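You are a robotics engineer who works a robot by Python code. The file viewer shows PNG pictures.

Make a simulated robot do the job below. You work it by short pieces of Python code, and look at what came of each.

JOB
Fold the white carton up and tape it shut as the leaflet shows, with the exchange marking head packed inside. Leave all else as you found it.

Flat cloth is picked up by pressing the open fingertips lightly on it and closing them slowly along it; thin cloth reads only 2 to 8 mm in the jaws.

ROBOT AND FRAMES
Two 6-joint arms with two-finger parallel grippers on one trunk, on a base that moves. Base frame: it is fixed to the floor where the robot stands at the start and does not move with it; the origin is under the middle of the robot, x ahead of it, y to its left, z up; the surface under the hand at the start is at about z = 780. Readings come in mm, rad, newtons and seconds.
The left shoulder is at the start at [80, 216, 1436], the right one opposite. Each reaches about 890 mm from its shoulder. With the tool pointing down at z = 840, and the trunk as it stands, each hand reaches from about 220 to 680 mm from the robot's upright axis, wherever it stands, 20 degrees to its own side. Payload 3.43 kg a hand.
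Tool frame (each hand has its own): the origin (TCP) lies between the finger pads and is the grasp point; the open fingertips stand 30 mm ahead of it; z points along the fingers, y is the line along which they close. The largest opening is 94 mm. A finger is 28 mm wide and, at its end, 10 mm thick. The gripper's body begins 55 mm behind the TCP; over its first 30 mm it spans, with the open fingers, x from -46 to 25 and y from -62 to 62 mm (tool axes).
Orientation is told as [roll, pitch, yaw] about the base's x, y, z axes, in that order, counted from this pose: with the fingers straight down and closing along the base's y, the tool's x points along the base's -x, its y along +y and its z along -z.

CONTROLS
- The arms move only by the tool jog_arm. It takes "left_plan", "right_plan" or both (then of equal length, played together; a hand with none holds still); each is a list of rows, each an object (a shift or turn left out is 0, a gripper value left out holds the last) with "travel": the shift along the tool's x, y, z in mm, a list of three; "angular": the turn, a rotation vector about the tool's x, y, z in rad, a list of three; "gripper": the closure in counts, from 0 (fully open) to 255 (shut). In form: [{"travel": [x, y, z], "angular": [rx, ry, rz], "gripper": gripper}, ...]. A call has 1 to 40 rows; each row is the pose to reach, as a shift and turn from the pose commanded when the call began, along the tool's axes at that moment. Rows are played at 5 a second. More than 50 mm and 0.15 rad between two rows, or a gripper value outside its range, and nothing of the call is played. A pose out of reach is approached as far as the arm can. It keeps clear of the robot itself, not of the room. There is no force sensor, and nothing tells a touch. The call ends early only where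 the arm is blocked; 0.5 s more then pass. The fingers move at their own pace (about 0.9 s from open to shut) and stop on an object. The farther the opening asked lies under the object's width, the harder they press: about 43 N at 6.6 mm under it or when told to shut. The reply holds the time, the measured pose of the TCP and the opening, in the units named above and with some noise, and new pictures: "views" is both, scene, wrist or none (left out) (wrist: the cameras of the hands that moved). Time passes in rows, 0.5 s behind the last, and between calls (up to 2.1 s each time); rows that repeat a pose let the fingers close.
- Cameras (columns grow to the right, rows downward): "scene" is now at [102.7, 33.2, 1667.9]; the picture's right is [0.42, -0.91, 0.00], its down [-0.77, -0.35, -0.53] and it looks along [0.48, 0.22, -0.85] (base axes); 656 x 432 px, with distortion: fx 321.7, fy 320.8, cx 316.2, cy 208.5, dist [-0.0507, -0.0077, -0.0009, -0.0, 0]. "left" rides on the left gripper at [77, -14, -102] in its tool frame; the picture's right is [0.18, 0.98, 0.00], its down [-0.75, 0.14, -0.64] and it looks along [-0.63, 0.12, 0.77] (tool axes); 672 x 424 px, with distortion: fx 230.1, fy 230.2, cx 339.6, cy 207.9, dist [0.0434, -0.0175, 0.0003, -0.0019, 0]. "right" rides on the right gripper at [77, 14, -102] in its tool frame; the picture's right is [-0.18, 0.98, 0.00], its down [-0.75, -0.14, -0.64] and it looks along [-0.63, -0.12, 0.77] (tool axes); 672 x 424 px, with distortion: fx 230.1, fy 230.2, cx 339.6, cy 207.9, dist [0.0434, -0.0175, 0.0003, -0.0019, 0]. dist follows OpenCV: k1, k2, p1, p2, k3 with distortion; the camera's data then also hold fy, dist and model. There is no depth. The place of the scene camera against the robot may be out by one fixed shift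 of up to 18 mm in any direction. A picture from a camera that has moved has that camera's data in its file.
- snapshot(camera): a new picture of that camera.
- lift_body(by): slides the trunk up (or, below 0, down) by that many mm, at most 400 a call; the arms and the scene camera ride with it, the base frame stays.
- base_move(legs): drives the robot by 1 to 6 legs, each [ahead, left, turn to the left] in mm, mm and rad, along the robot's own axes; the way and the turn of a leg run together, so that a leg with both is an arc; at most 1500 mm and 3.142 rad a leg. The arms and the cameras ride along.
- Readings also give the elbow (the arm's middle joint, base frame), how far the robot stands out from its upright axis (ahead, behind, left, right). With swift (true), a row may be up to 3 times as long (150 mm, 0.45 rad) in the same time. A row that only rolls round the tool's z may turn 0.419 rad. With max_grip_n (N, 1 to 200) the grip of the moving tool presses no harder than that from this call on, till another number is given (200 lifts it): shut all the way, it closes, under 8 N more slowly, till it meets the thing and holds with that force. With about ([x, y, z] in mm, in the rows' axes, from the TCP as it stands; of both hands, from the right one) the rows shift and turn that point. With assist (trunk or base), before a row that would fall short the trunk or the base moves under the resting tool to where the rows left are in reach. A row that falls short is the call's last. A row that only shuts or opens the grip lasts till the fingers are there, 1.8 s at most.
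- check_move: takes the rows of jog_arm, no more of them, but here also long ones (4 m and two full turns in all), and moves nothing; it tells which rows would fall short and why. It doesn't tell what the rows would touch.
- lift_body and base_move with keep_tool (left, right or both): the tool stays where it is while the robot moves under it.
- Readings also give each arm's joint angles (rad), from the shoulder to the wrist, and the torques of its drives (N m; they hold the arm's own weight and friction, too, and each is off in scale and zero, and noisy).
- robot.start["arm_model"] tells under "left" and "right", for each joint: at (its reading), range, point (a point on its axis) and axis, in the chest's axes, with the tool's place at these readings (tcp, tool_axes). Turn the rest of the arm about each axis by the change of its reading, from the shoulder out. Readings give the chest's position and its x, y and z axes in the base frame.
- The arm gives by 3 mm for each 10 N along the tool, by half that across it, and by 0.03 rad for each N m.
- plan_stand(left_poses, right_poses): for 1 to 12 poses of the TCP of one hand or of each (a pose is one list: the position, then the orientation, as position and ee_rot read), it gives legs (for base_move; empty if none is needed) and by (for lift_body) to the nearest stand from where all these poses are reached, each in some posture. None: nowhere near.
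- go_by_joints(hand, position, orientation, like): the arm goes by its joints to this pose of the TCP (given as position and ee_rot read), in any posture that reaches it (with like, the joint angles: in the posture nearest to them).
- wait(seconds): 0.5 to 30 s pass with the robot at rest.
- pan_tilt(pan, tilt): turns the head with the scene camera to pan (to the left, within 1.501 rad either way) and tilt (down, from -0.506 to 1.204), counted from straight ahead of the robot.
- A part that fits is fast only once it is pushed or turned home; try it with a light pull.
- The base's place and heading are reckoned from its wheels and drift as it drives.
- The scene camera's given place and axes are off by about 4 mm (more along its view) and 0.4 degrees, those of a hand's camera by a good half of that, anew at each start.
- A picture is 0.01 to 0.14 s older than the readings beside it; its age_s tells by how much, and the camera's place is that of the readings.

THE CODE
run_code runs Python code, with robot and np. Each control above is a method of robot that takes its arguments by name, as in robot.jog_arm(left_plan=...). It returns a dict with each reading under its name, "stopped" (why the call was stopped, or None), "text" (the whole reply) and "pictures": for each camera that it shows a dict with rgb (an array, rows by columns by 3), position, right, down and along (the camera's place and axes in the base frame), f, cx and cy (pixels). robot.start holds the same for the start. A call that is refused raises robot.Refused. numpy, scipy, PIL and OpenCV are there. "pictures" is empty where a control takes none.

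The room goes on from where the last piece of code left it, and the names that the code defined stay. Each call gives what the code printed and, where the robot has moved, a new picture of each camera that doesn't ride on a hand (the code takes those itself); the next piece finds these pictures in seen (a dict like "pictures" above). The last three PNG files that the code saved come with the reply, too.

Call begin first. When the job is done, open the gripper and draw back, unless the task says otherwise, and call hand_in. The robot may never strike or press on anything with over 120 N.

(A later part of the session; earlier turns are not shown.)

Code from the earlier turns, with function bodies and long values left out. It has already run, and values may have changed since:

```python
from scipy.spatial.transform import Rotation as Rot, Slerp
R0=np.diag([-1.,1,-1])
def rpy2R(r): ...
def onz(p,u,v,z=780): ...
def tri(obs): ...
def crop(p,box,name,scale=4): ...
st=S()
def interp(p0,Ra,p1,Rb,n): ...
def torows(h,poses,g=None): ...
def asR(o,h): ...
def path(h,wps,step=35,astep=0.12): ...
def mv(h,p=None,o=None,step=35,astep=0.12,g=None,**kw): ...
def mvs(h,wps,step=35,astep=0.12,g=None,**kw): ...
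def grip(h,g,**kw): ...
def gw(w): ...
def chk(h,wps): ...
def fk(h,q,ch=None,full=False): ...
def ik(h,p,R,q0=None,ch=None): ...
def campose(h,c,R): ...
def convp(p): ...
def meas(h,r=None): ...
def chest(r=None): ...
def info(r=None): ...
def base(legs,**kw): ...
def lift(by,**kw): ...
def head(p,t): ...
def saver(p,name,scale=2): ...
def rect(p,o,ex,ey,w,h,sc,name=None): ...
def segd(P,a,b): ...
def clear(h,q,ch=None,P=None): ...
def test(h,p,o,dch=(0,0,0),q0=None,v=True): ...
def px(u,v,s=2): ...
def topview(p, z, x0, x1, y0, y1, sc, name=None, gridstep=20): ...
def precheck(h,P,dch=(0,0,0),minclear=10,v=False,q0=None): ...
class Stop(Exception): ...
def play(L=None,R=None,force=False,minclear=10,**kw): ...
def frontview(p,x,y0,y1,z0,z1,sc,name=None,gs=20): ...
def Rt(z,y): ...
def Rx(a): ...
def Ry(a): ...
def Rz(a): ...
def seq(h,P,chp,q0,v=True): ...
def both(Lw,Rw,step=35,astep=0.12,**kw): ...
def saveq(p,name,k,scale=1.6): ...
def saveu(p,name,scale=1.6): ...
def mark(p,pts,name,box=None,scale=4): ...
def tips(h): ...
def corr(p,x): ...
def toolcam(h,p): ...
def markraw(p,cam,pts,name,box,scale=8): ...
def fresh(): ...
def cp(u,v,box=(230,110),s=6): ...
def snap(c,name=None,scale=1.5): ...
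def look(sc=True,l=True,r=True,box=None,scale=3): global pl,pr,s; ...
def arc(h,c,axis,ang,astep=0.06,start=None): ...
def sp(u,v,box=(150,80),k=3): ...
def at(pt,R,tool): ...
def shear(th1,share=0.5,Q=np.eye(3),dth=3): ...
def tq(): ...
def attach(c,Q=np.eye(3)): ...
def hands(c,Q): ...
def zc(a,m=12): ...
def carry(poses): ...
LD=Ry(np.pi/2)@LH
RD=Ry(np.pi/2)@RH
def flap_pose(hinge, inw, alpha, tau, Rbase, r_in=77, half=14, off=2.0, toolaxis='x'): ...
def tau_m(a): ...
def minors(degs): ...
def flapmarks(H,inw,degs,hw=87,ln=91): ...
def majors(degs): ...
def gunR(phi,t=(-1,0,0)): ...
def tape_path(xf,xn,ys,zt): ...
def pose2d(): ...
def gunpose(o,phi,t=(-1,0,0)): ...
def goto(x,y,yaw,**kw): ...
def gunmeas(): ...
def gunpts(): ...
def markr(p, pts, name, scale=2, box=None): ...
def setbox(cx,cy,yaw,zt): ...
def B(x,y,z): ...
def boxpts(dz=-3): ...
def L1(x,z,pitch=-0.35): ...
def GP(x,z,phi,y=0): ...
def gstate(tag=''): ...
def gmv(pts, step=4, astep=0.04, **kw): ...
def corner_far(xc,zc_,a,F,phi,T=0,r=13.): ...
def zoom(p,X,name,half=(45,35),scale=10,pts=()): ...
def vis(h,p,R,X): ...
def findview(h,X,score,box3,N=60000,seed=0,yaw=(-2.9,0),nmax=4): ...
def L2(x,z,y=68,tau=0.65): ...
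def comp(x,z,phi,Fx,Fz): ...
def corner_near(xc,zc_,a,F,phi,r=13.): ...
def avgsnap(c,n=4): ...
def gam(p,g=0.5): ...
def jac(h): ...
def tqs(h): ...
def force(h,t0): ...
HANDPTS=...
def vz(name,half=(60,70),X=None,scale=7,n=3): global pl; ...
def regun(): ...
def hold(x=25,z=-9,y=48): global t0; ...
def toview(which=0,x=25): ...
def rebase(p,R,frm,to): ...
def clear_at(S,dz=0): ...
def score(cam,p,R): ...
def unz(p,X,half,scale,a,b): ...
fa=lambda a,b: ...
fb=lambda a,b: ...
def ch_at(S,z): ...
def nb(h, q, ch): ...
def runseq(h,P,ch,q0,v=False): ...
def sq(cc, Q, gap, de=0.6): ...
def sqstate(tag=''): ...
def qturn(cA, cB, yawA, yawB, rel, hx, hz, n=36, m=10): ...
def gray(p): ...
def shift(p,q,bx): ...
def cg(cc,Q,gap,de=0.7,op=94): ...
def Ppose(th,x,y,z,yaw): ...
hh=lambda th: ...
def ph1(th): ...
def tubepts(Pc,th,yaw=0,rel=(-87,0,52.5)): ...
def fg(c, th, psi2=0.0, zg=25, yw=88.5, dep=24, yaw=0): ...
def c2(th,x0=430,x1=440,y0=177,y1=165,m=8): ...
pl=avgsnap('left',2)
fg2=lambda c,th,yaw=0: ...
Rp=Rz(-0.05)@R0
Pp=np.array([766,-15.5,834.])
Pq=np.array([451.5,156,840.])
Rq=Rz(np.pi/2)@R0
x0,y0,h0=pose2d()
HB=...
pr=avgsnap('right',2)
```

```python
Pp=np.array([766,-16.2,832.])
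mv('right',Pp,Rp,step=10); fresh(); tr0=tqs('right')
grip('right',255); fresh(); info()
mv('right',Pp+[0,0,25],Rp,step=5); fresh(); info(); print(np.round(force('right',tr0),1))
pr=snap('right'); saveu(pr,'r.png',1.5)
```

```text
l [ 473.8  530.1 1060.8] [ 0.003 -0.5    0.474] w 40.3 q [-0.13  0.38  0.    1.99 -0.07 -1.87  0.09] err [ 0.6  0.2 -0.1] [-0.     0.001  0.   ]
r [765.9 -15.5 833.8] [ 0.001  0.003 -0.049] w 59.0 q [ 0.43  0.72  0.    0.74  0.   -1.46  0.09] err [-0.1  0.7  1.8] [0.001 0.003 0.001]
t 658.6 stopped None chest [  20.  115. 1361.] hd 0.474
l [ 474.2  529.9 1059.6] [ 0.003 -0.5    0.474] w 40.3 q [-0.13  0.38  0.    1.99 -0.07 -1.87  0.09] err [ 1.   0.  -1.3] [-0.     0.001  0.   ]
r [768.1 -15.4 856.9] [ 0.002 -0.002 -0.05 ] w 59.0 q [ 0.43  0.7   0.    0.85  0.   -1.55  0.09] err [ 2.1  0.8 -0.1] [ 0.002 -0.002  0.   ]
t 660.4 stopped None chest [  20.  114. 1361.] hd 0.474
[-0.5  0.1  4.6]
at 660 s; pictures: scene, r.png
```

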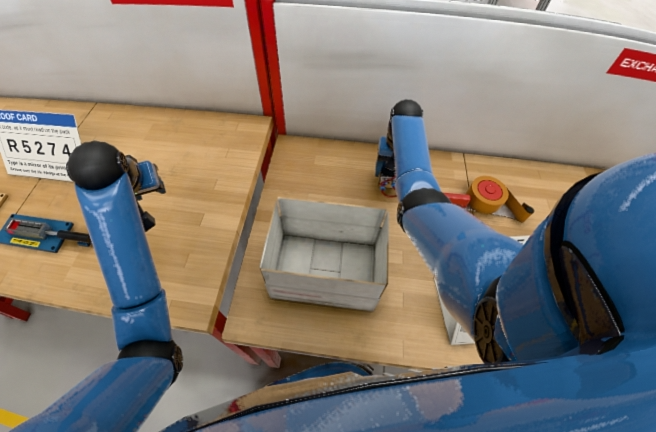

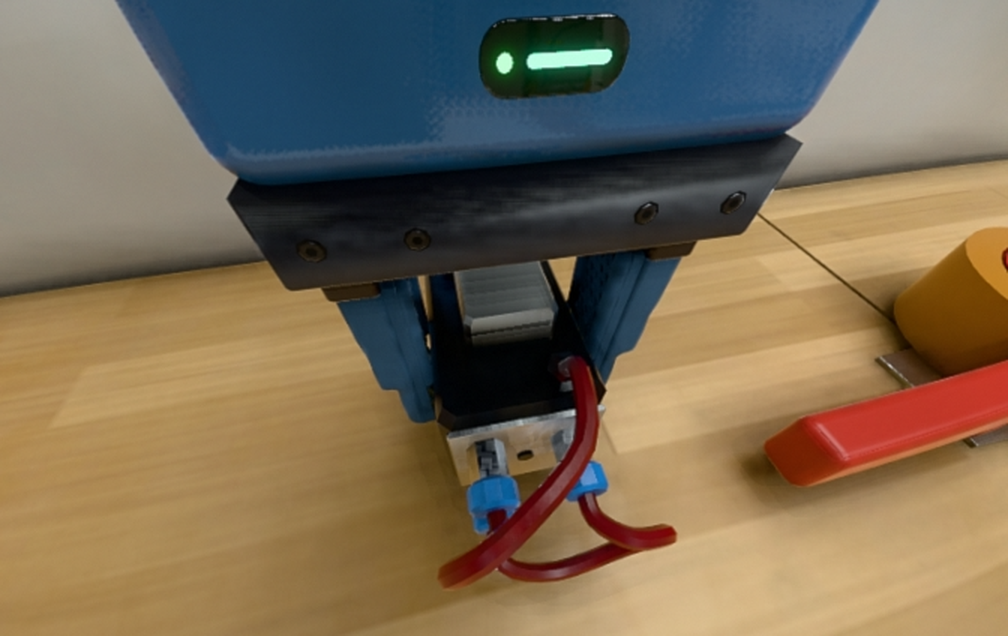

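```python
mv('right',Pp+[0,0,80],Rp,step=10)
lift(1497-chest()[0][2])
s=avgsnap('scene',2); topview(s,975,320,600,-20,320,3,'t.png')
wps_=[((700,30,1060),Rz(0.7)@R0),((600,120,1060),Ry(-0.08)@Rq),((455,156,1055),Ry(-0.13)@Rq)]
print(precheck('right',path('right',wps_,20,0.08),v=True))
mvs('right',wps_,step=20,astep=0.08); fresh(); info()
pr=snap('right'); s=snap('scene')
pts=[np.array([451.5+a,146+b,z]) for a in(-90,90) for b in(-129,129) for z in (975,880,786)]
markr(pr,pts,'r.png',1.6); mark(s,pts,'s.png',(220,150,440,350),4)
```

```text
l [ 473.8  529.5 1195.8] [ 0.003 -0.5    0.474] w 40.3 q [-0.13  0.38  0.    1.99 -0.07 -1.87  0.09] err [0. 0. 0.] [0. 0. 0.]
r [ 765.9  -16.6 1049.4] [ 0.002 -0.002 -0.05 ] w 59.0 q [ 0.43  0.68  0.    1.06  0.   -1.74  0.09] err [0. 0. 0.] [0. 0. 0.]
t 665.1 stopped None chest [  21.  115. 1496.] hd 0.474
right ok True margin 0.01 leaflet 141 max joint step 0.07 qend [-0.22 -0.06  0.    2.15 -0.09 -1.99 -0.92]
True
l [ 472.6  530.6 1197.3] [ 0.003 -0.5    0.474] w 40.3 q [-0.13  0.39  0.    1.99 -0.07 -1.88  0.09] err [-1.3  1.1  1.5] [0. 0. 0.]
r [ 456.   155.8 1054.3] [-0.127  0.004  1.571] w 59.0 q [-0.22 -0.06  0.    2.14 -0.09 -1.99 -0.92] err [ 1.  -0.2 -0.7] [-0.004  0.003  0.   ]
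t 672.0 stopped None chest [  19.  114. 1496.] hd 0.474
at 672 s; pictures: scene, t.png, r.png, s.png
```

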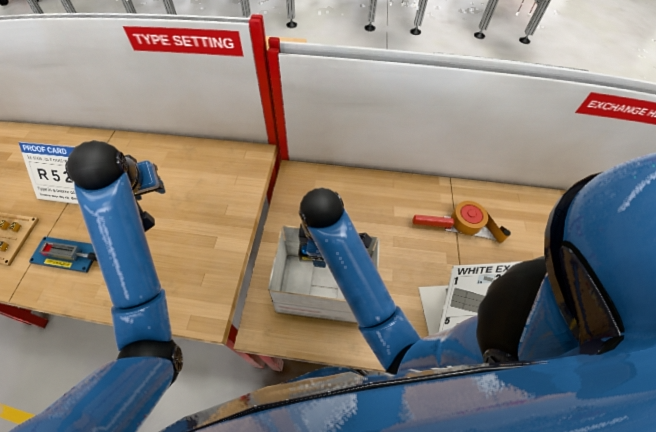

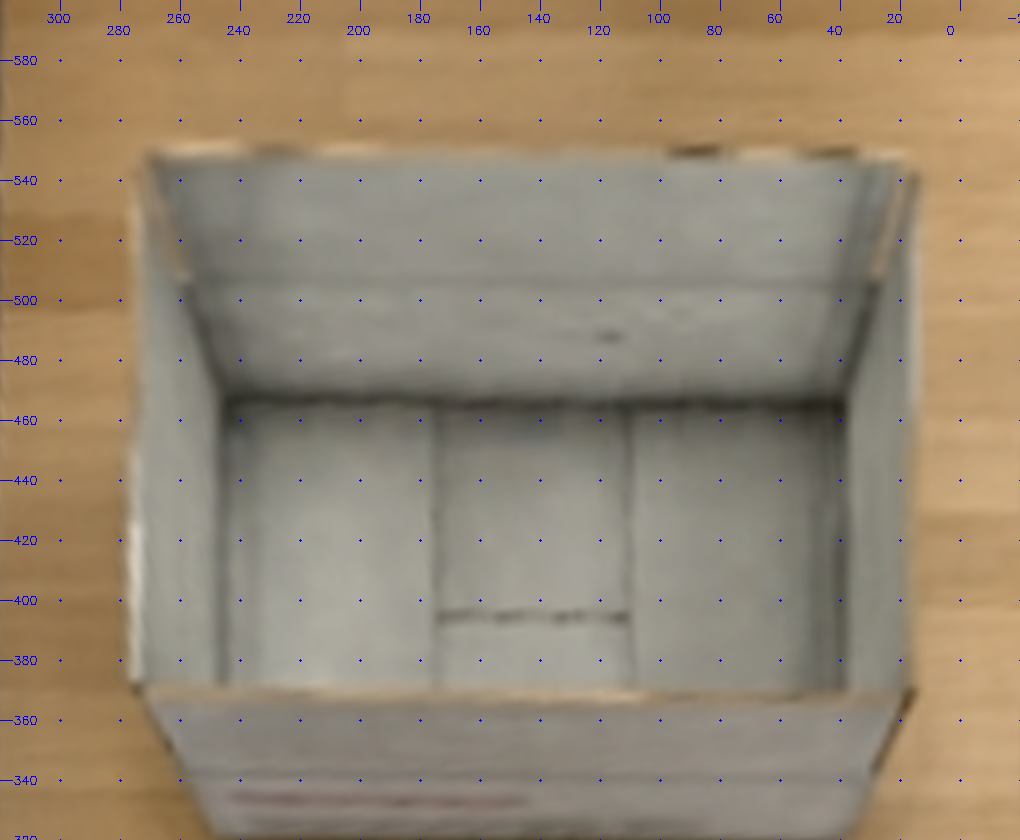

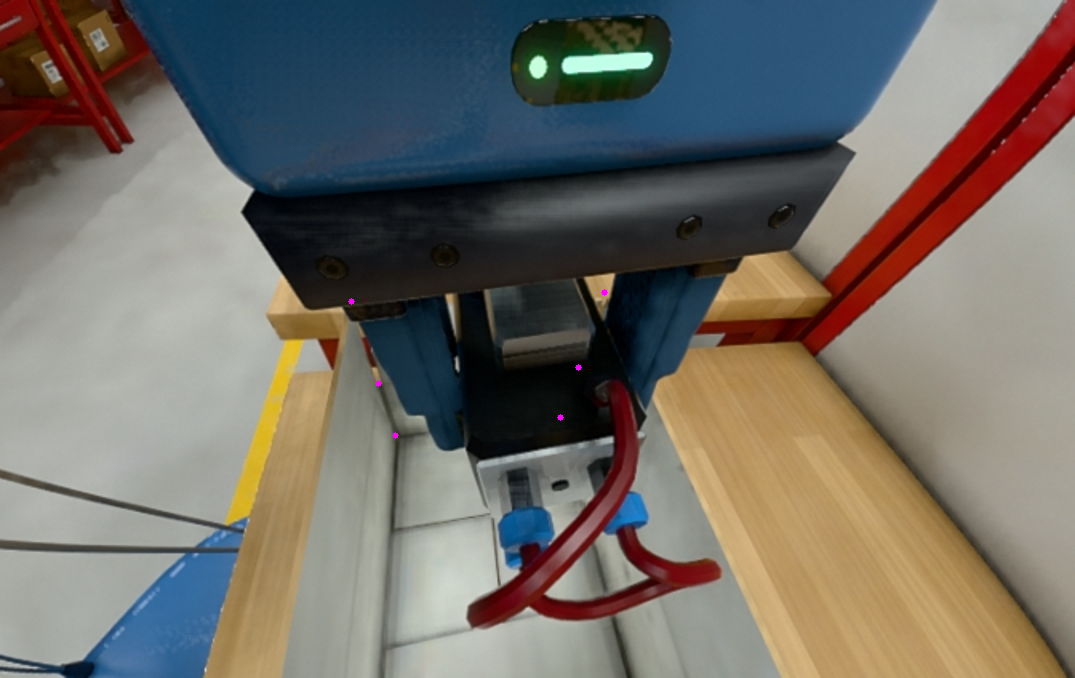

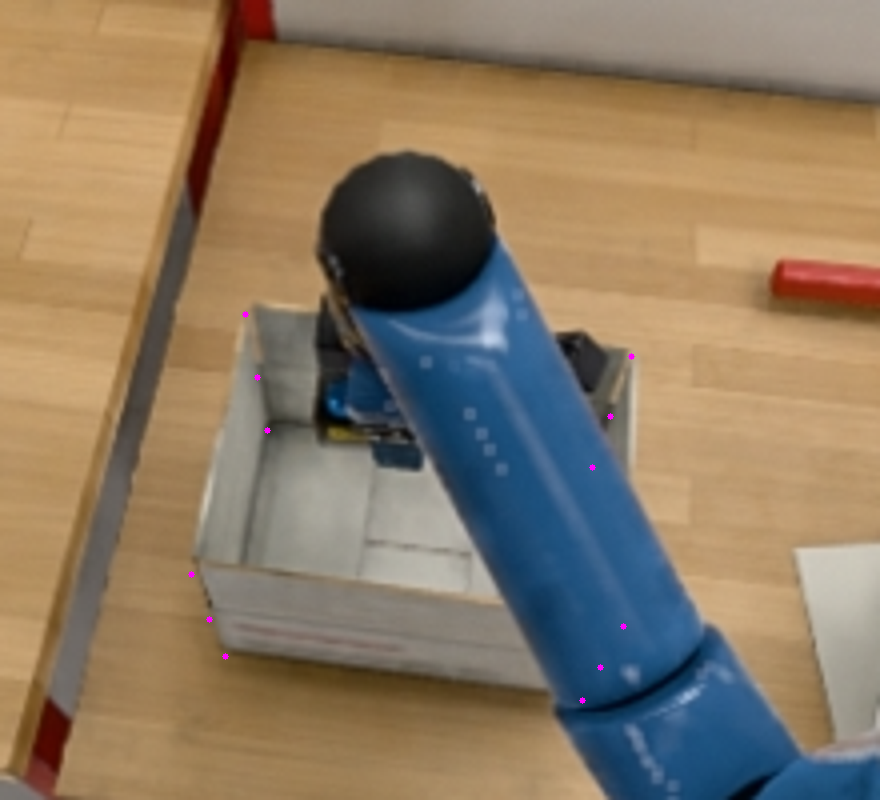

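```python
P,R=meas('right')
s=avgsnap('scene',3)
pts=[P+R@np.array([x,14,z]) for x in (77,90,100,110) for z in (-102,-125)]
zoom(s,P+R@np.array([70,14,-110]),'s.png',half=(35,28),scale=12,pts=pts)
P,R=meas('left')
pts=[P+R@np.array([x,-14,z]) for x in (77,90,100,110) for z in (-102,-125)]+[P+R@np.array([-46,0,z]) for z in (-55,-85,-115)]
zoom(s,P+R@np.array([30,0,-90]),'l.png',half=(50,50),scale=9,pts=pts)
print(np.round(onz(pr,*unz(pr,(0,0,0),(1,1),1,0,0)[1:],0)) if False else '')
# hoses, from the hand camera and the earlier view
print([np.round(onz(*fa(*a),zz)) for a,zz in [((178,272),835),((178,272),850),((192,795),795),((192,795),810)]])
print(tri([fa(178,275),fb(758,235)]),tri([fa(192,792),fb(745,75)]))
```

```text
[array([700.,  19., 835.]), array([701.,  12., 850.]), array([697., -50., 795.]), array([698., -52., 810.])]
(array([701.069,  17.033, 837.948]), [0.7, 0.7]) (array([697.983, -51.792, 813.083]), [0.2, 0.2])
at 672 s; pictures: s.png, l.png
```

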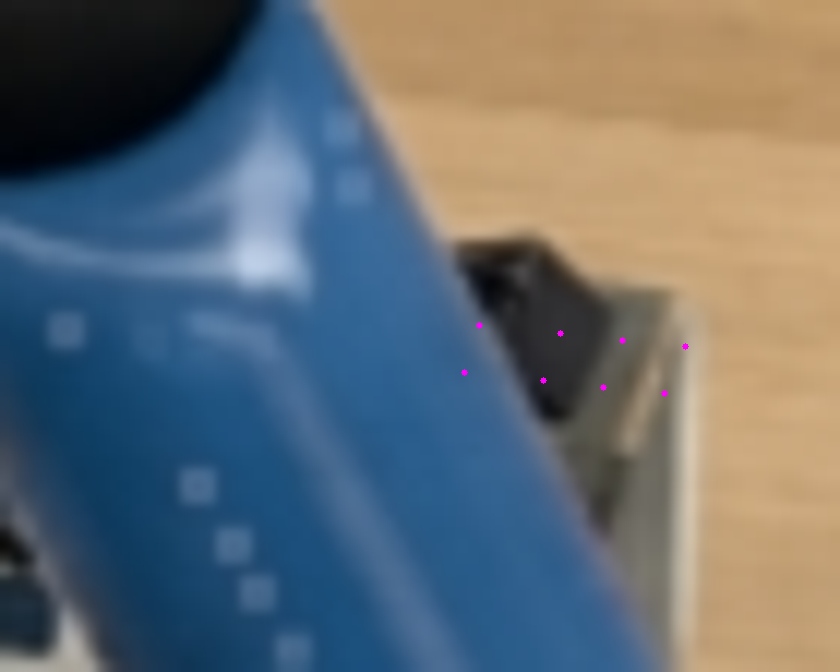

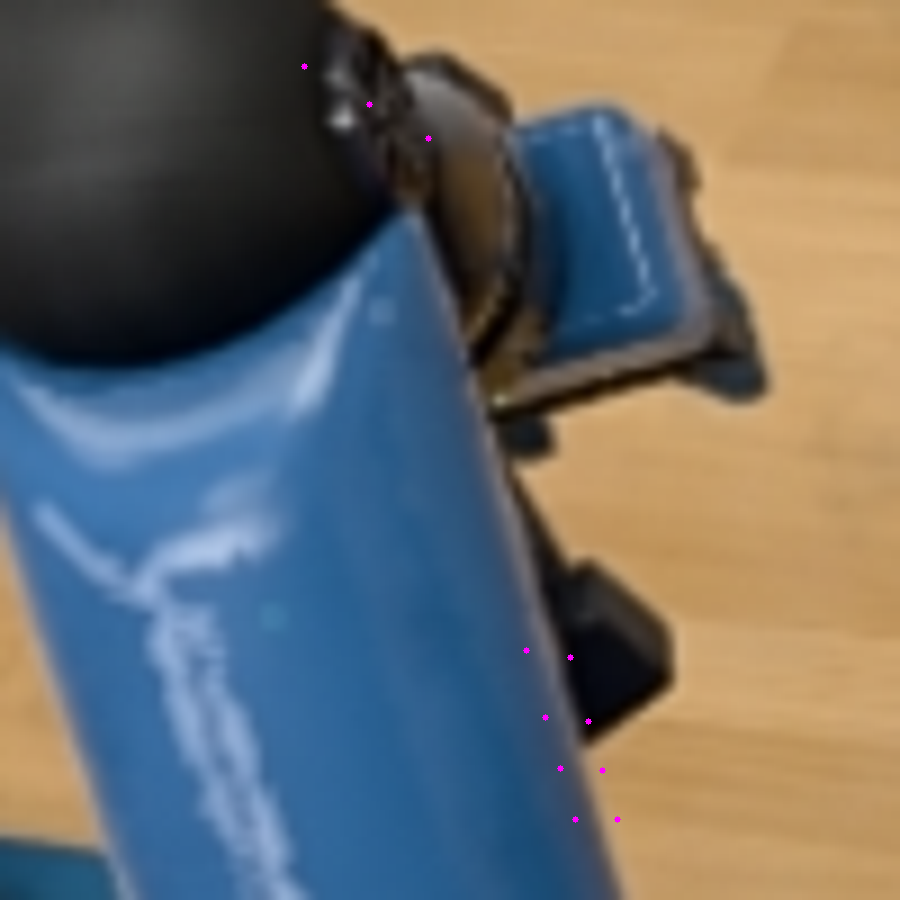

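```python
Pq=np.array([477,145.5,838.])
wps_=[(Pq+[0,0,217],Ry(-0.13)@R0),(Pq+[0,0,150],Ry(-0.02)@R0),(Pq+[0,0,125],R0),(Pq+[0,0,70],R0)]
print(precheck('right',path('right',wps_,15,0.08),v=True))
mvs('right',wps_,step=12,astep=0.08); fresh(); info()
pr=snap('right'); s=snap('scene')
pts=[np.array([455+a,145.5+b,z]) for a in(-90,90) for b in(-129,129) for z in (975,880,786)]
markr(pr,pts,'r.png',1.6); mark(s,pts,'s.png',(220,150,440,350),4)
```

```text
right ok True margin 0.02 leaflet 186 max joint step 0.08 qend [-0.1  -0.03  0.    1.66 -0.   -1.63  0.57]
True
l [ 472.8  530.5 1197.1] [ 0.003 -0.5    0.474] w 40.3 q [-0.13  0.39  0.    1.99 -0.07 -1.88  0.09] err [-1.   1.   1.3] [0. 0. 0.]
r [476.6 145.9 907.3] [ 0.    -0.002 -0.003] w 59.0 q [-0.1  -0.04  0.    1.66  0.   -1.62  0.58] err [-0.4  0.4 -0.7] [-0.    -0.002 -0.003]
t 679.7 stopped None chest [  19.  114. 1496.] hd 0.474
at 680 s; pictures: scene, r.png, s.png
```

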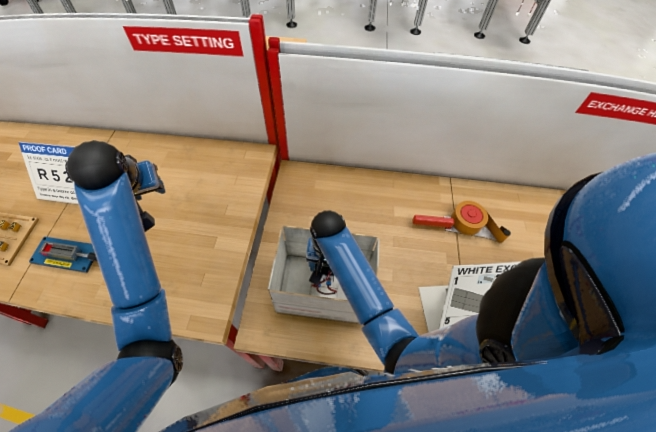

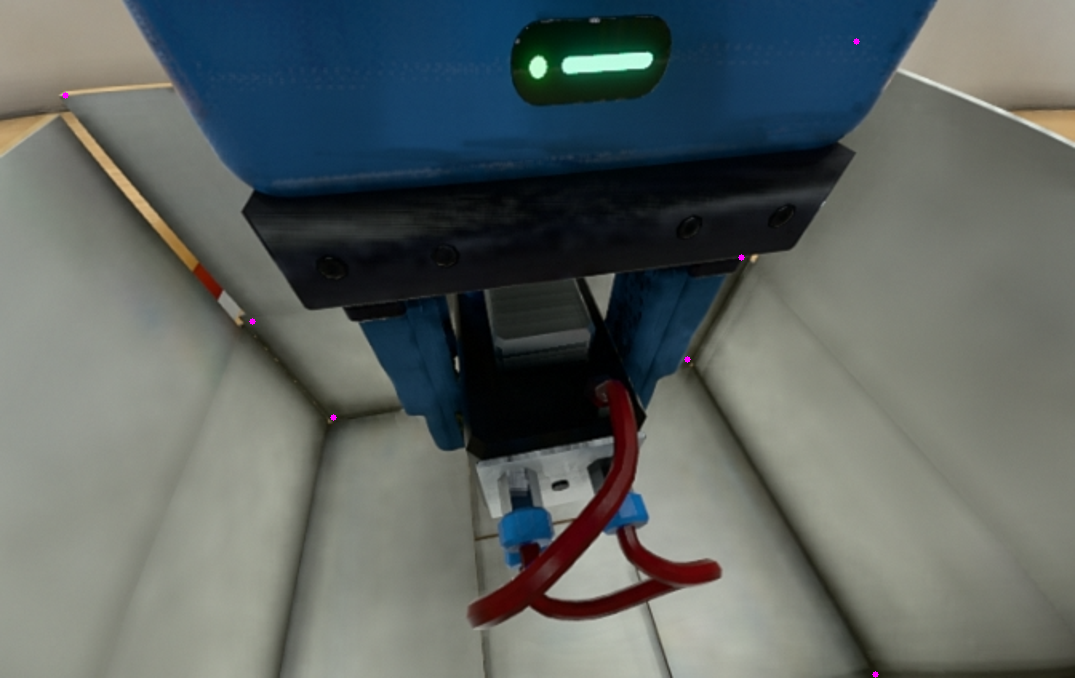

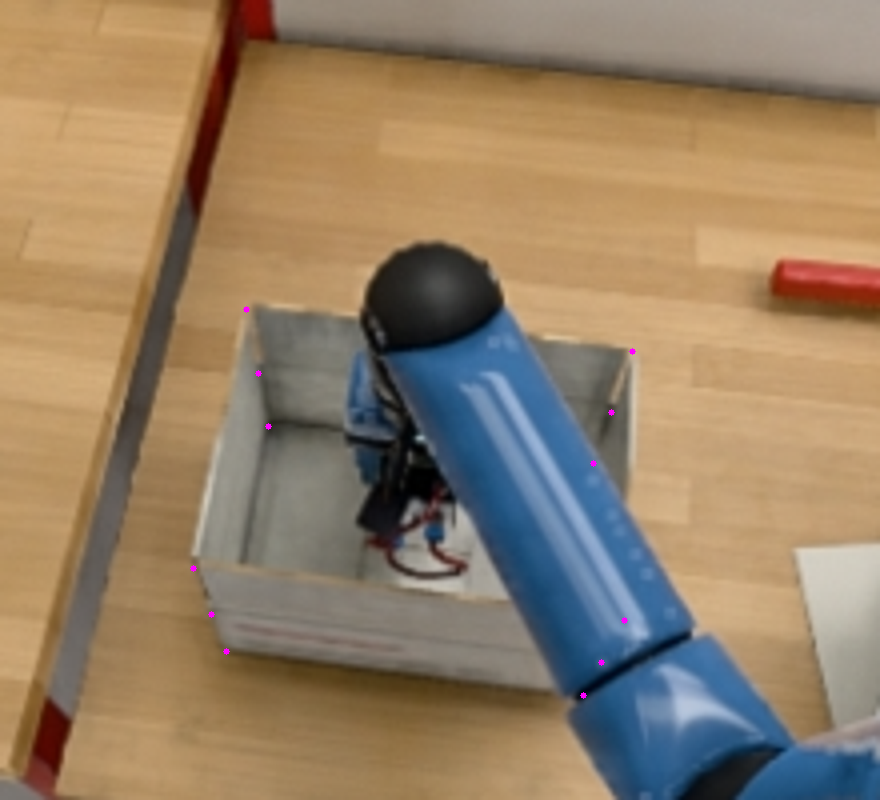

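```python
mv('right',Pq+[0,0,10],R0,step=8); fresh(); tr0=tqs('right')
for z in (843,840,838,836.5,835,833.5):
    mv('right',(Pq[0],Pq[1],z),R0,step=3); P,R=meas('right'); F=force('right',tr0); print(z,np.round(P,1),np.round(Rot.from_matrix(R0.T@R).as_rotvec(),3),np.round(F,1))
    if F[2]<-4: break
s=snap('scene'); mark(s,pts,'s.png',(220,150,440,350),4)
```

```text
843 [477.4 144.9 843.6] [0.    0.    0.003] [-0.7 -3.   4.3]
840 [476.8 145.1 838.7] [ 0.    -0.002  0.003] [ 1.7  1.1 -1.5]
838 [476.3 144.7 837.6] [-0.001 -0.002  0.003] [ 2.3 -1.4 -3.4]
836.5 [476.3 144.6 837.5] [-0.003 -0.     0.003] [ 0.1  2.3 -8.5]
at 684 s; pictures: scene, s.png
```

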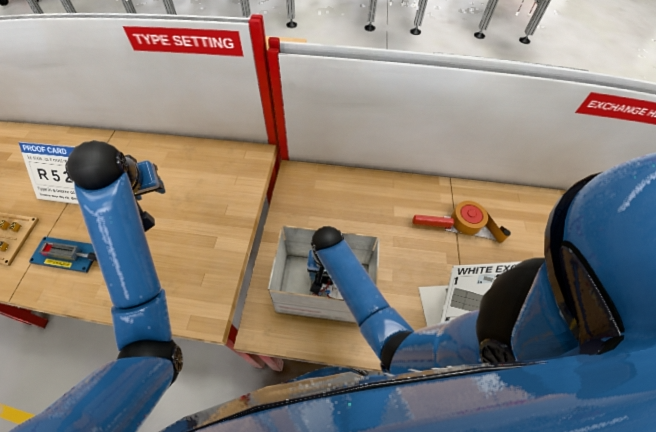

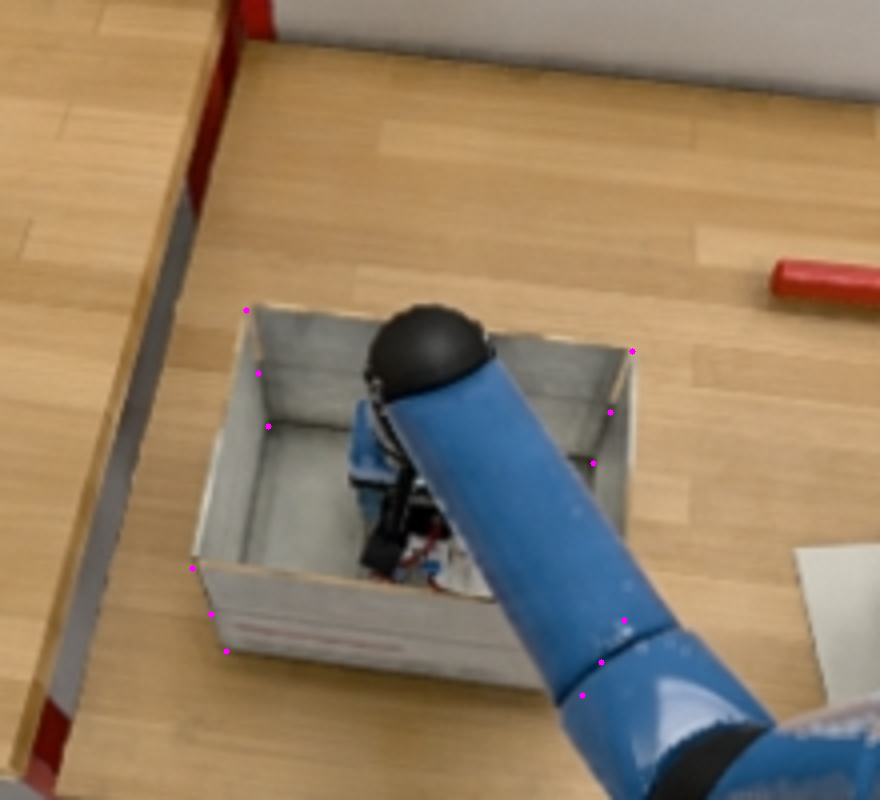

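```python
grip('right',gw(78))
mvs('right',[(Pq+[0,0,60],R0),(Pq+[0,0,125],R0)],step=10)
pr=avgsnap('right',2); markr(pr,pts,'r.png',1.6)
mvs('right',[(Pq+[0,0,160],Ry(-0.03)@R0),(Pq+[10,0,215],Ry(-0.25)@R0),((520,10,1120),Ry(-0.4)@Rx(0.2)@RD)],step=15,astep=0.1)
s=avgsnap('scene',2); mark(s,pts,'s.png',(220,150,440,350),4); info()
```

```text
l [ 472.3  530.4 1197.4] [ 0.003 -0.5    0.474] w 40.3 q [-0.13  0.39  0.    1.99 -0.07 -1.88  0.09] err [-1.5  0.9  1.6] [0. 0. 0.]
r [ 520.2   10.6 1119.5] [-0.41  -0.184  1.655] w 77.9 q [ 0.43 -0.15  0.    2.4   0.19 -1.84 -1.48] err [ 0.2  0.6 -0.5] [ 0.    -0.003  0.005]
t 694.2 stopped None chest [  20.  115. 1496.] hd 0.474
at 694 s; pictures: scene, r.png, s.png
```

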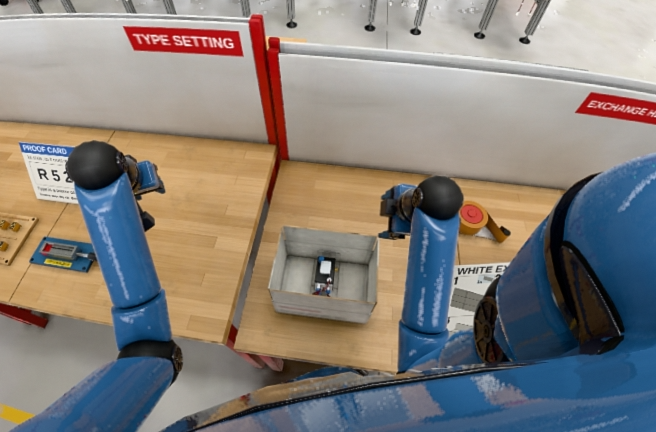

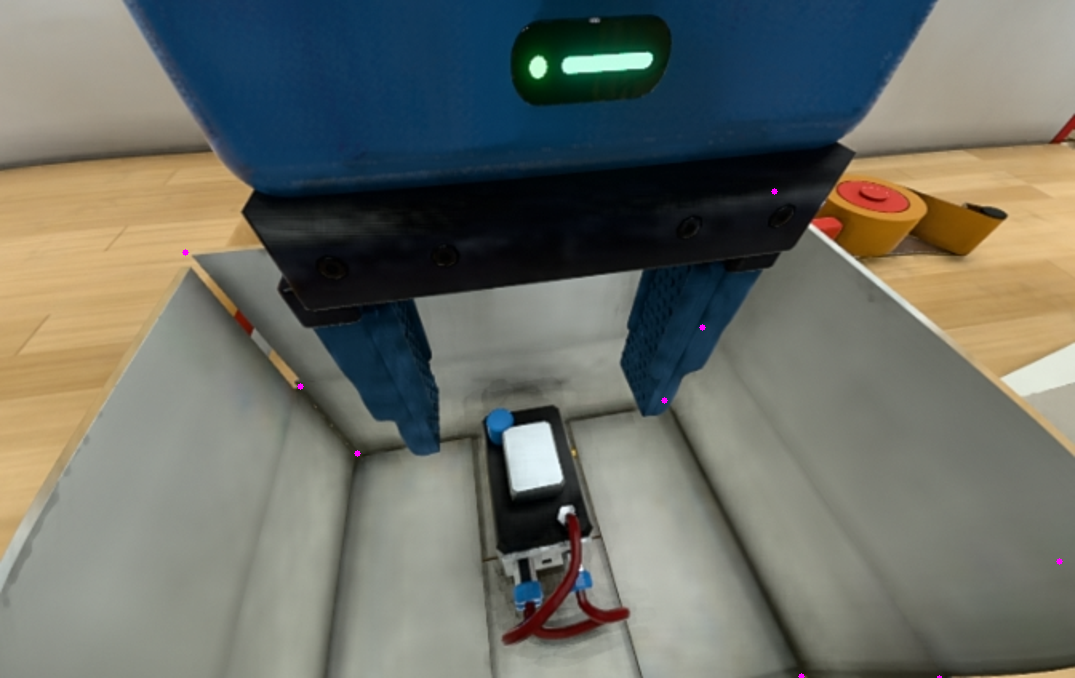

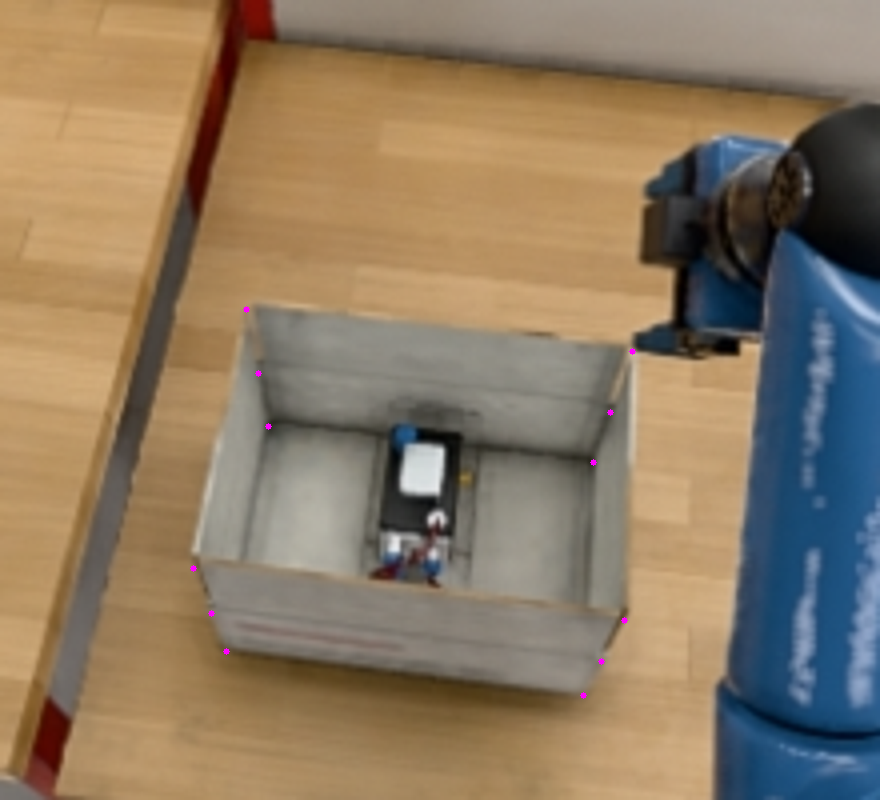

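```python
HL=np.array([455,275,880.5]);HR=np.array([455,16,880.5])
def minors2(degs):
    A=np.radians(degs); f=lambda a: Ry(-np.interp(np.degrees(a),[0,50,90],[0.15,0.1,0]))
    return [flap_pose(HL,(0,-1,0),a,tau_m(a),f(a)@LD) for a in A],[flap_pose(HR,(0,1,0),a,tau_m(a),f(a)@LD) for a in A]
L,R=minors2([-12,0,20,40,60,80,100,120,134])
print(runseq('left',L,chest(),st.last['left_joint angles'],True)); print(runseq('right',R,chest(),[0.3,0,0,1.8,0,-1.7,1.6],True))
for (pa,Ra),(pb,Rb) in zip(L,R):
    XL=pa+HANDPTS@Ra.T; XR=pb+HANDPTS*[1,-1,1]@Rb.T
    print(round(XL[:,1].min()),round(XR[:,1].max()),'x',round(XR[XR[:,2]<978][:,0].min()) if (XR[:,2]<978).any() else None, round(min(np.linalg.norm(a-b) for a in XL for b in XR)))
```

```text
l [451. 316. 978.] [-0.37  0.21  0.    1.54  0.36 -1.62 -1.6 ] 0.0 [ 102.  354. 1149.] 406 (104, 164)
l [451. 300. 981.] [-0.41  0.2   0.    1.55  0.36 -1.62 -1.57] 0.0 [ 102.  350. 1149.] 390 (115, 166)
l [451. 274. 977.] [-0.48  0.21  0.    1.53  0.33 -1.61 -1.51] 0.0 [ 105.  342. 1150.] 365 (131, 163)
l [452. 250. 965.] [-0.54  0.23  0.    1.48  0.31 -1.57 -1.46] 0.0 [ 110.  335. 1151.] 344 (142, 151)
l [453. 232. 945.] [-0.59  0.26  0.    1.38  0.29 -1.53 -1.44] 0.0 [ 120.  328. 1155.] 330 (150, 132)
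l [454. 223. 924.] [-0.6   0.3   0.    1.25  0.3  -1.49 -1.45] 0.0 [ 135.  324. 1161.] 325 (143, 111)
l [455. 222. 907.] [-0.6   0.33  0.    1.16  0.3  -1.45 -1.47] 0.0 [ 144.  323. 1165.] 328 (128, 94)
l [455. 226. 890.] [-0.6   0.34  0.    1.09  0.28 -1.4  -1.48] 0.0 [ 148.  322. 1167.] 333 (114, 78)
l [455. 232. 880.] [-0.6   0.35  0.    1.05  0.26 -1.38 -1.49] 0.0 [ 150.  323. 1168.] 340 (106, 68)
{'e': 0.0, 'm': 0.38, 'leaf': 325.0, 'nb': 104.0, 'j': 0.13, 'q4': 1.05}
r [451. -25. 978.] [ 0.7  -0.33  0.    2.1   0.38 -1.69  1.43] 0.0 [ 110.  -22. 1141.] 26 (389, 164)
r [451.  -9. 981.] [ 0.64 -0.34  0.    2.11  0.37 -1.67  1.49] 0.0 [ 106.  -27. 1142.] 41 (374, 166)
r [451.  17. 977.] [ 0.51 -0.33  0.    2.11  0.34 -1.64  1.61] 0.0 [ 106.  -38. 1141.] 67 (347, 163)
r [452.  41. 965.] [ 0.39 -0.32  0.    2.06  0.3  -1.6   1.7 ] 0.0 [ 111.  -47. 1140.] 88 (321, 151)
r [453.  59. 945.] [ 0.31 -0.29  0.    1.98  0.28 -1.57  1.76] 0.0 [ 122.  -52. 1138.] 101 (300, 132)
r [454.  68. 924.] [ 0.29 -0.25  0.    1.89  0.29 -1.55  1.77] 0.0 [ 135.  -51. 1136.] 103 (287, 111)
r [455.  69. 907.] [ 0.29 -0.23  0.    1.82  0.29 -1.53  1.75] 0.0 [ 142.  -50. 1135.] 99 (285, 94)
r [455.  65. 890.] [ 0.29 -0.23  0.    1.77  0.27 -1.49  1.74] 0.0 [ 144.  -49. 1135.] 95 (289, 78)
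r [455.  59. 880.] [ 0.3  -0.23  0.    1.74  0.25 -1.47  1.73] 0.0 [ 145.  -49. 1135.] 91 (292, 68)
{'e': 0.0, 'm': 0.32, 'leaf': 26.0, 'nb': 285.0, 'j': 0.13, 'q4': 1.74}
289 32 x 440 269
273 48 x 440 239
245 77 x 440 185
221 103 x 441 137
202 123 x 440 100
194 132 x 391 85
194 132 x 393 83
197 131 x 393 85
202 127 x 393 92
at 694 s; pictures: none, as the robot has not moved
```

```python
L,R=minors2([-12])
both([((470,420,1150),rpy2R((0,-0.45,-0.4))),((460,330,1090),Ry(-0.35)@Rx(-0.35)@LD),(L[0][0]+[0,0,40],L[0][1]),L[0]],
     [((500,30,1110),Ry(-0.4)@R0),((470,0,1085),Ry(-0.35)@Rx(0.3)@LD),(R[0][0]+[0,0,40],R[0][1]),R[0]],step=20,astep=0.12,gl=255,gr=255); info()
s=snap('scene'); crop(s,(220,150,440,350),'s0.png',4)
L,R=minors2(np.arange(-8,61,4)); play(L=L,R=R); info()
s=snap('scene'); crop(s,(220,150,440,350),'s.png',4); pl=snap('left'); saveu(pl,'l.png',1.4)
```

```text
!! time_s: 700.7
left_position: [350.3, 443.0, 1090.6]
left_ee_rot: [0.376, -0.327, -1.42]
left_width: 0.0
left_joint angles: [-0.328, 0.201, 0.0, 1.881, 0.407, -1.768, -1.635]
left_joint torques: [-0.54, 14.34, 0.76, 5.69, 0.72, 0.48, 0.08]
left_elbow: [-0.6, 373.7, 1148.7]
right_position: [451.6, 130.7, 1086.9]
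right_ee_rot: [0.372, 0.238, -1.111]
right_width: 0.0
right_joint angles: [0.543, -0.305, 0.0, 2.421, 0.316, -1.787, 1.485]
right_joint torques: [-0.56, 3.41, 0.14, 7.48, 0.36, 0.52, -0.03]
right_elbow: [123.0, -2.5, 1139.6]
right hand out of reach, approached as far as the arm can: row 4 (row 4: the arm would meet the robot's body; short by 3.0 mm and 0.087 rad)
left joints allow a tu
Traceback (most recent call last):
  File "code162", line 2, in <module>
    both([((470,420,1150),rpy2R((0,-0.45,-0.4))),((460,330,1090),Ry(-0.35)@Rx(-0.35)@LD),(L[0][0]+[0,0,40],L[0][1]),L[0]],
    ~~~~^^^^^^^^^^^^^^^^^^^^^^^^^^^^^^^^^^^^^^^^^^^^^^^^^^^^^^^^^^^^^^^^^^^^^^^^^^^^^^^^^^^^^^^^^^^^^^^^^^^^^^^^^^^^^^^^^^
  File "code27", line 12, in both
    return play(L=L,R=R,**kw)
  File "code20", line 19, in play
    if not _play(L=L,R=R,**kw): raise Stop('move ended early')
                                ^^^^^^^^^^^^^^^^^^^^^^^^^^^^^^
Stop: move ended early
at 701 s; pictures: scene
```

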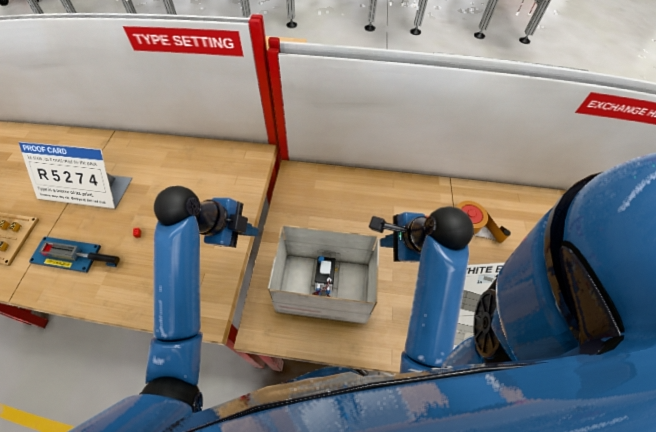

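```python
L,R=minors2([-12,0,20,40,60,80,100,120,134])
for S in [(-60,110,0.3),(-60,140,0.2),(-50,140,0.1)]:
    print(S,runseq('left',L,ch_at(S,1496),st.last['left_joint angles']),runseq('right',R,ch_at(S,1496),st.last['right_joint angles']))
goto(-60,135,0.25,keep_tool='both')
```

```text
(-60, 110, 0.3) {'e': 0.0, 'm': 0.43, 'leaf': 325.0, 'nb': 104.0, 'j': 0.15, 'q4': 0.8} {'e': 0.0, 'm': 0.35, 'leaf': 26.0, 'nb': 285.0, 'j': 0.11, 'q4': 1.41}
(-60, 140, 0.2) {'e': 0.0, 'm': 0.42, 'leaf': 325.0, 'nb': 104.0, 'j': 0.14, 'q4': 0.93} {'e': 0.0, 'm': 0.34, 'leaf': 26.0, 'nb': 285.0, 'j': 0.11, 'q4': 1.35}
(-50, 140, 0.1) {'e': 0.0, 'm': 0.39, 'leaf': 325.0, 'nb': 104.0, 'j': 0.13, 'q4': 1.11} {'e': 0.0, 'm': 0.35, 'leaf': 26.0, 'nb': 285.0, 'j': 0.11, 'q4': 1.31}
l [ 456.1  332.5 1089.4] [ 0.373 -0.325 -1.689] w 0.0 q [-0.16  0.27  0.    1.79  0.38 -1.72 -1.6 ] err [0. 0. 0.] [0. 0. 0.]
r [ 471.2    3.  1085.3] [ 0.376  0.236 -1.387] w 0.0 q [ 0.25  0.02  0.    2.1   0.29 -1.78  1.55] err [0. 0. 0.] [0. 0. 0.]
t 705.2 stopped None chest [ -61.  133. 1497.] hd 0.256
(np.float64(-61.164963088916465), np.float64(131.8478186787005), 0.256)
at 705 s; pictures: scene
```

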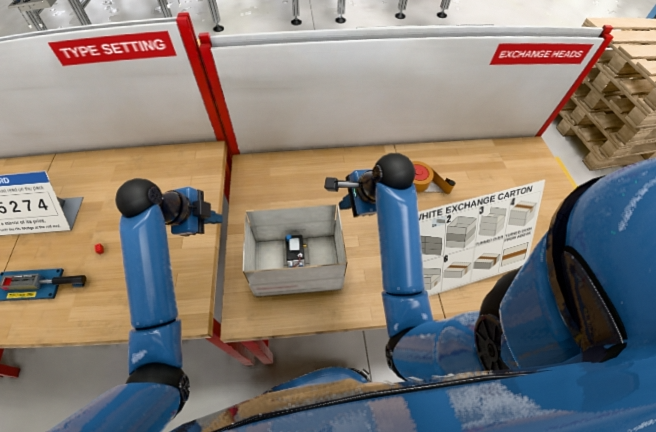

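```python
L,R=minors2([-12])
both([(L[0][0]+[0,0,45],L[0][1]),L[0]],[(R[0][0]+[0,0,45],R[0][1]),R[0]],step=15,astep=0.1,gl=255,gr=255); info()
s=avgsnap('scene',2); mark(s,pts,'s.png',(200,160,420,330),4.5); pl=snap('left'); markr(pl,pts,'l.png',1.6); pr=snap('right'); markr(pr,pts,'r.png',1.6)
```

```text
l [450.8 315.6 980.1] [ 0.154 -0.349 -1.578] w 0.0 q [-0.2   0.29  0.    1.43  0.35 -1.58 -1.57] err [ 0.3 -0.7  1.6] [ 0.001 -0.004 -0.006]
r [449.8 -26.  979.7] [ 0.151  0.353 -1.567] w 0.0 q [ 0.37 -0.01  0.    1.81  0.37 -1.68  1.54] err [-0.7 -0.8  1.2] [ 0.003 -0.001  0.003]
t 707.2 stopped None chest [ -60.  133. 1497.] hd 0.256
at 707 s; pictures: scene, s.png, l.png, r.png
```

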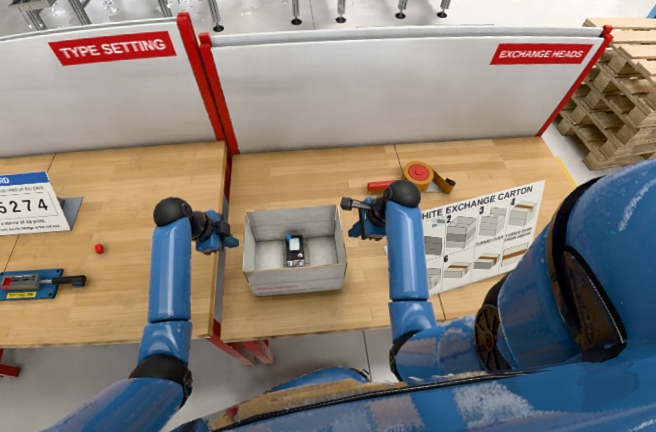

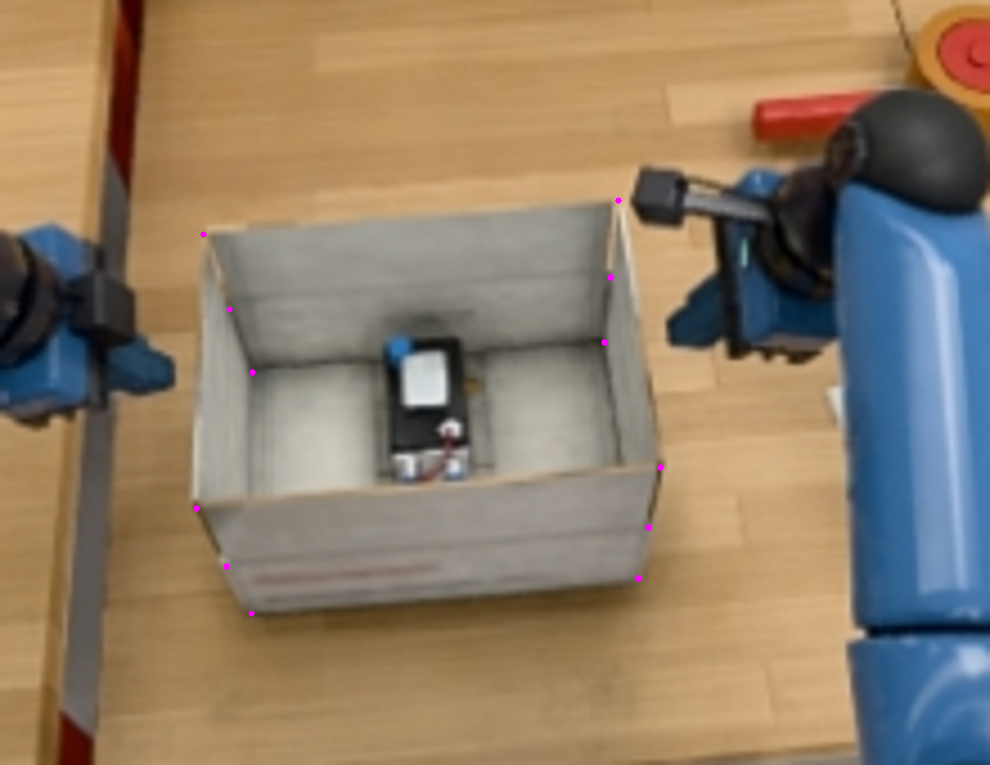

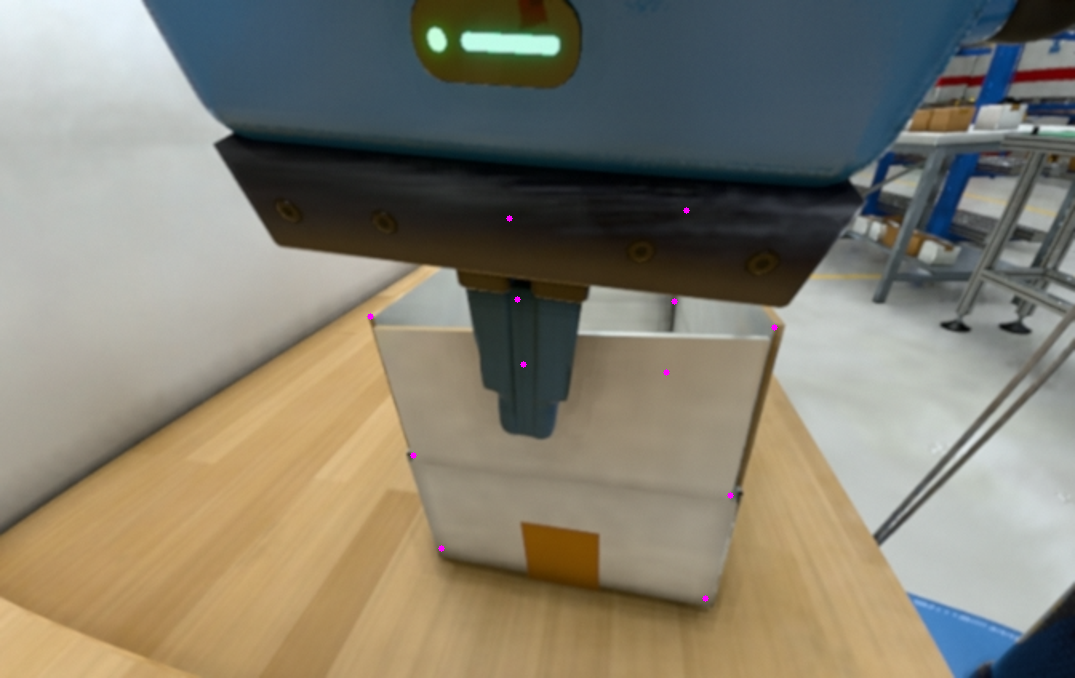

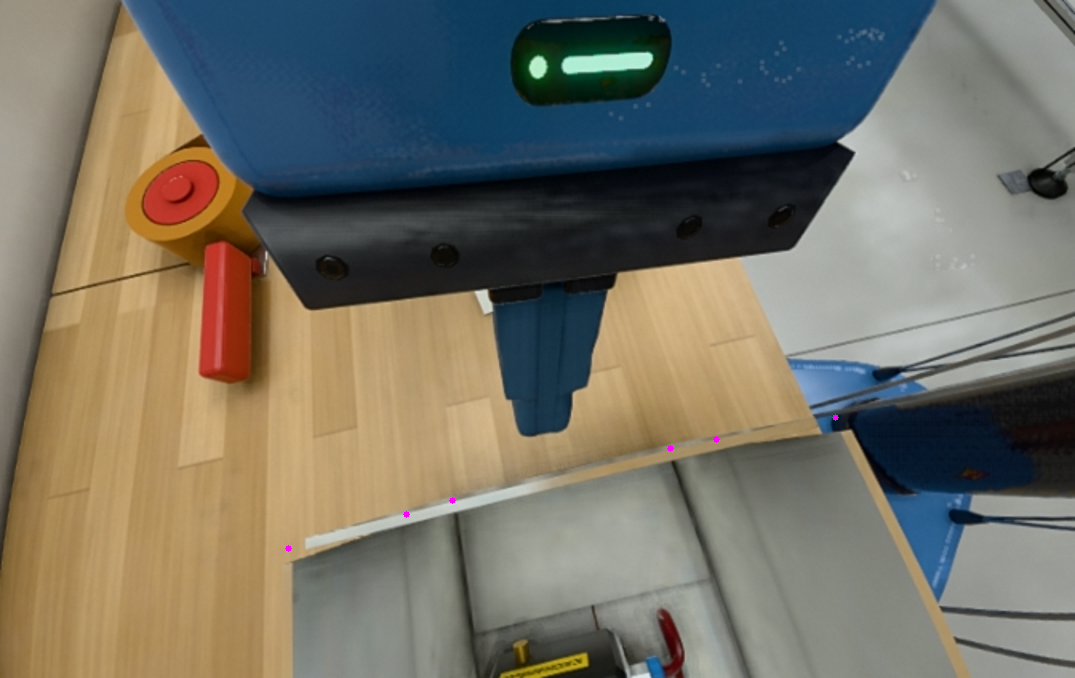

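```python
HL=np.array([454,275,879.5]);HR=np.array([454,16.5,879.5])
L,R=minors2(np.arange(-8,101,4))
r_=robot.check_move(left_plan=torows('left',L),right_plan=torows('right',R)); print(r_['text'][:300])
play(L=L,R=R); info()
look(box=(200,160,420,330),scale=4.5)
```

```text
every row is in reach
l [454.2 220.8 909.6] [ 0.001 -0.298 -1.574] w 0.0 q [-0.42  0.45  0.    0.98  0.3  -1.39 -1.46] err [ 0.2 -1.1  3.8] [ 0.002 -0.001 -0.003]
r [452.9  71.5 907.5] [ 0.     0.3   -1.569] w 0.0 q [ 0.08  0.1   0.    1.48  0.3  -1.52  1.74] err [-1.1  1.9  1.7] [-0.     0.     0.002]
t 713.1 stopped None chest [ -62.  134. 1496.] hd 0.256
at 713 s; pictures: scene, l.png, r.png, s.png
```

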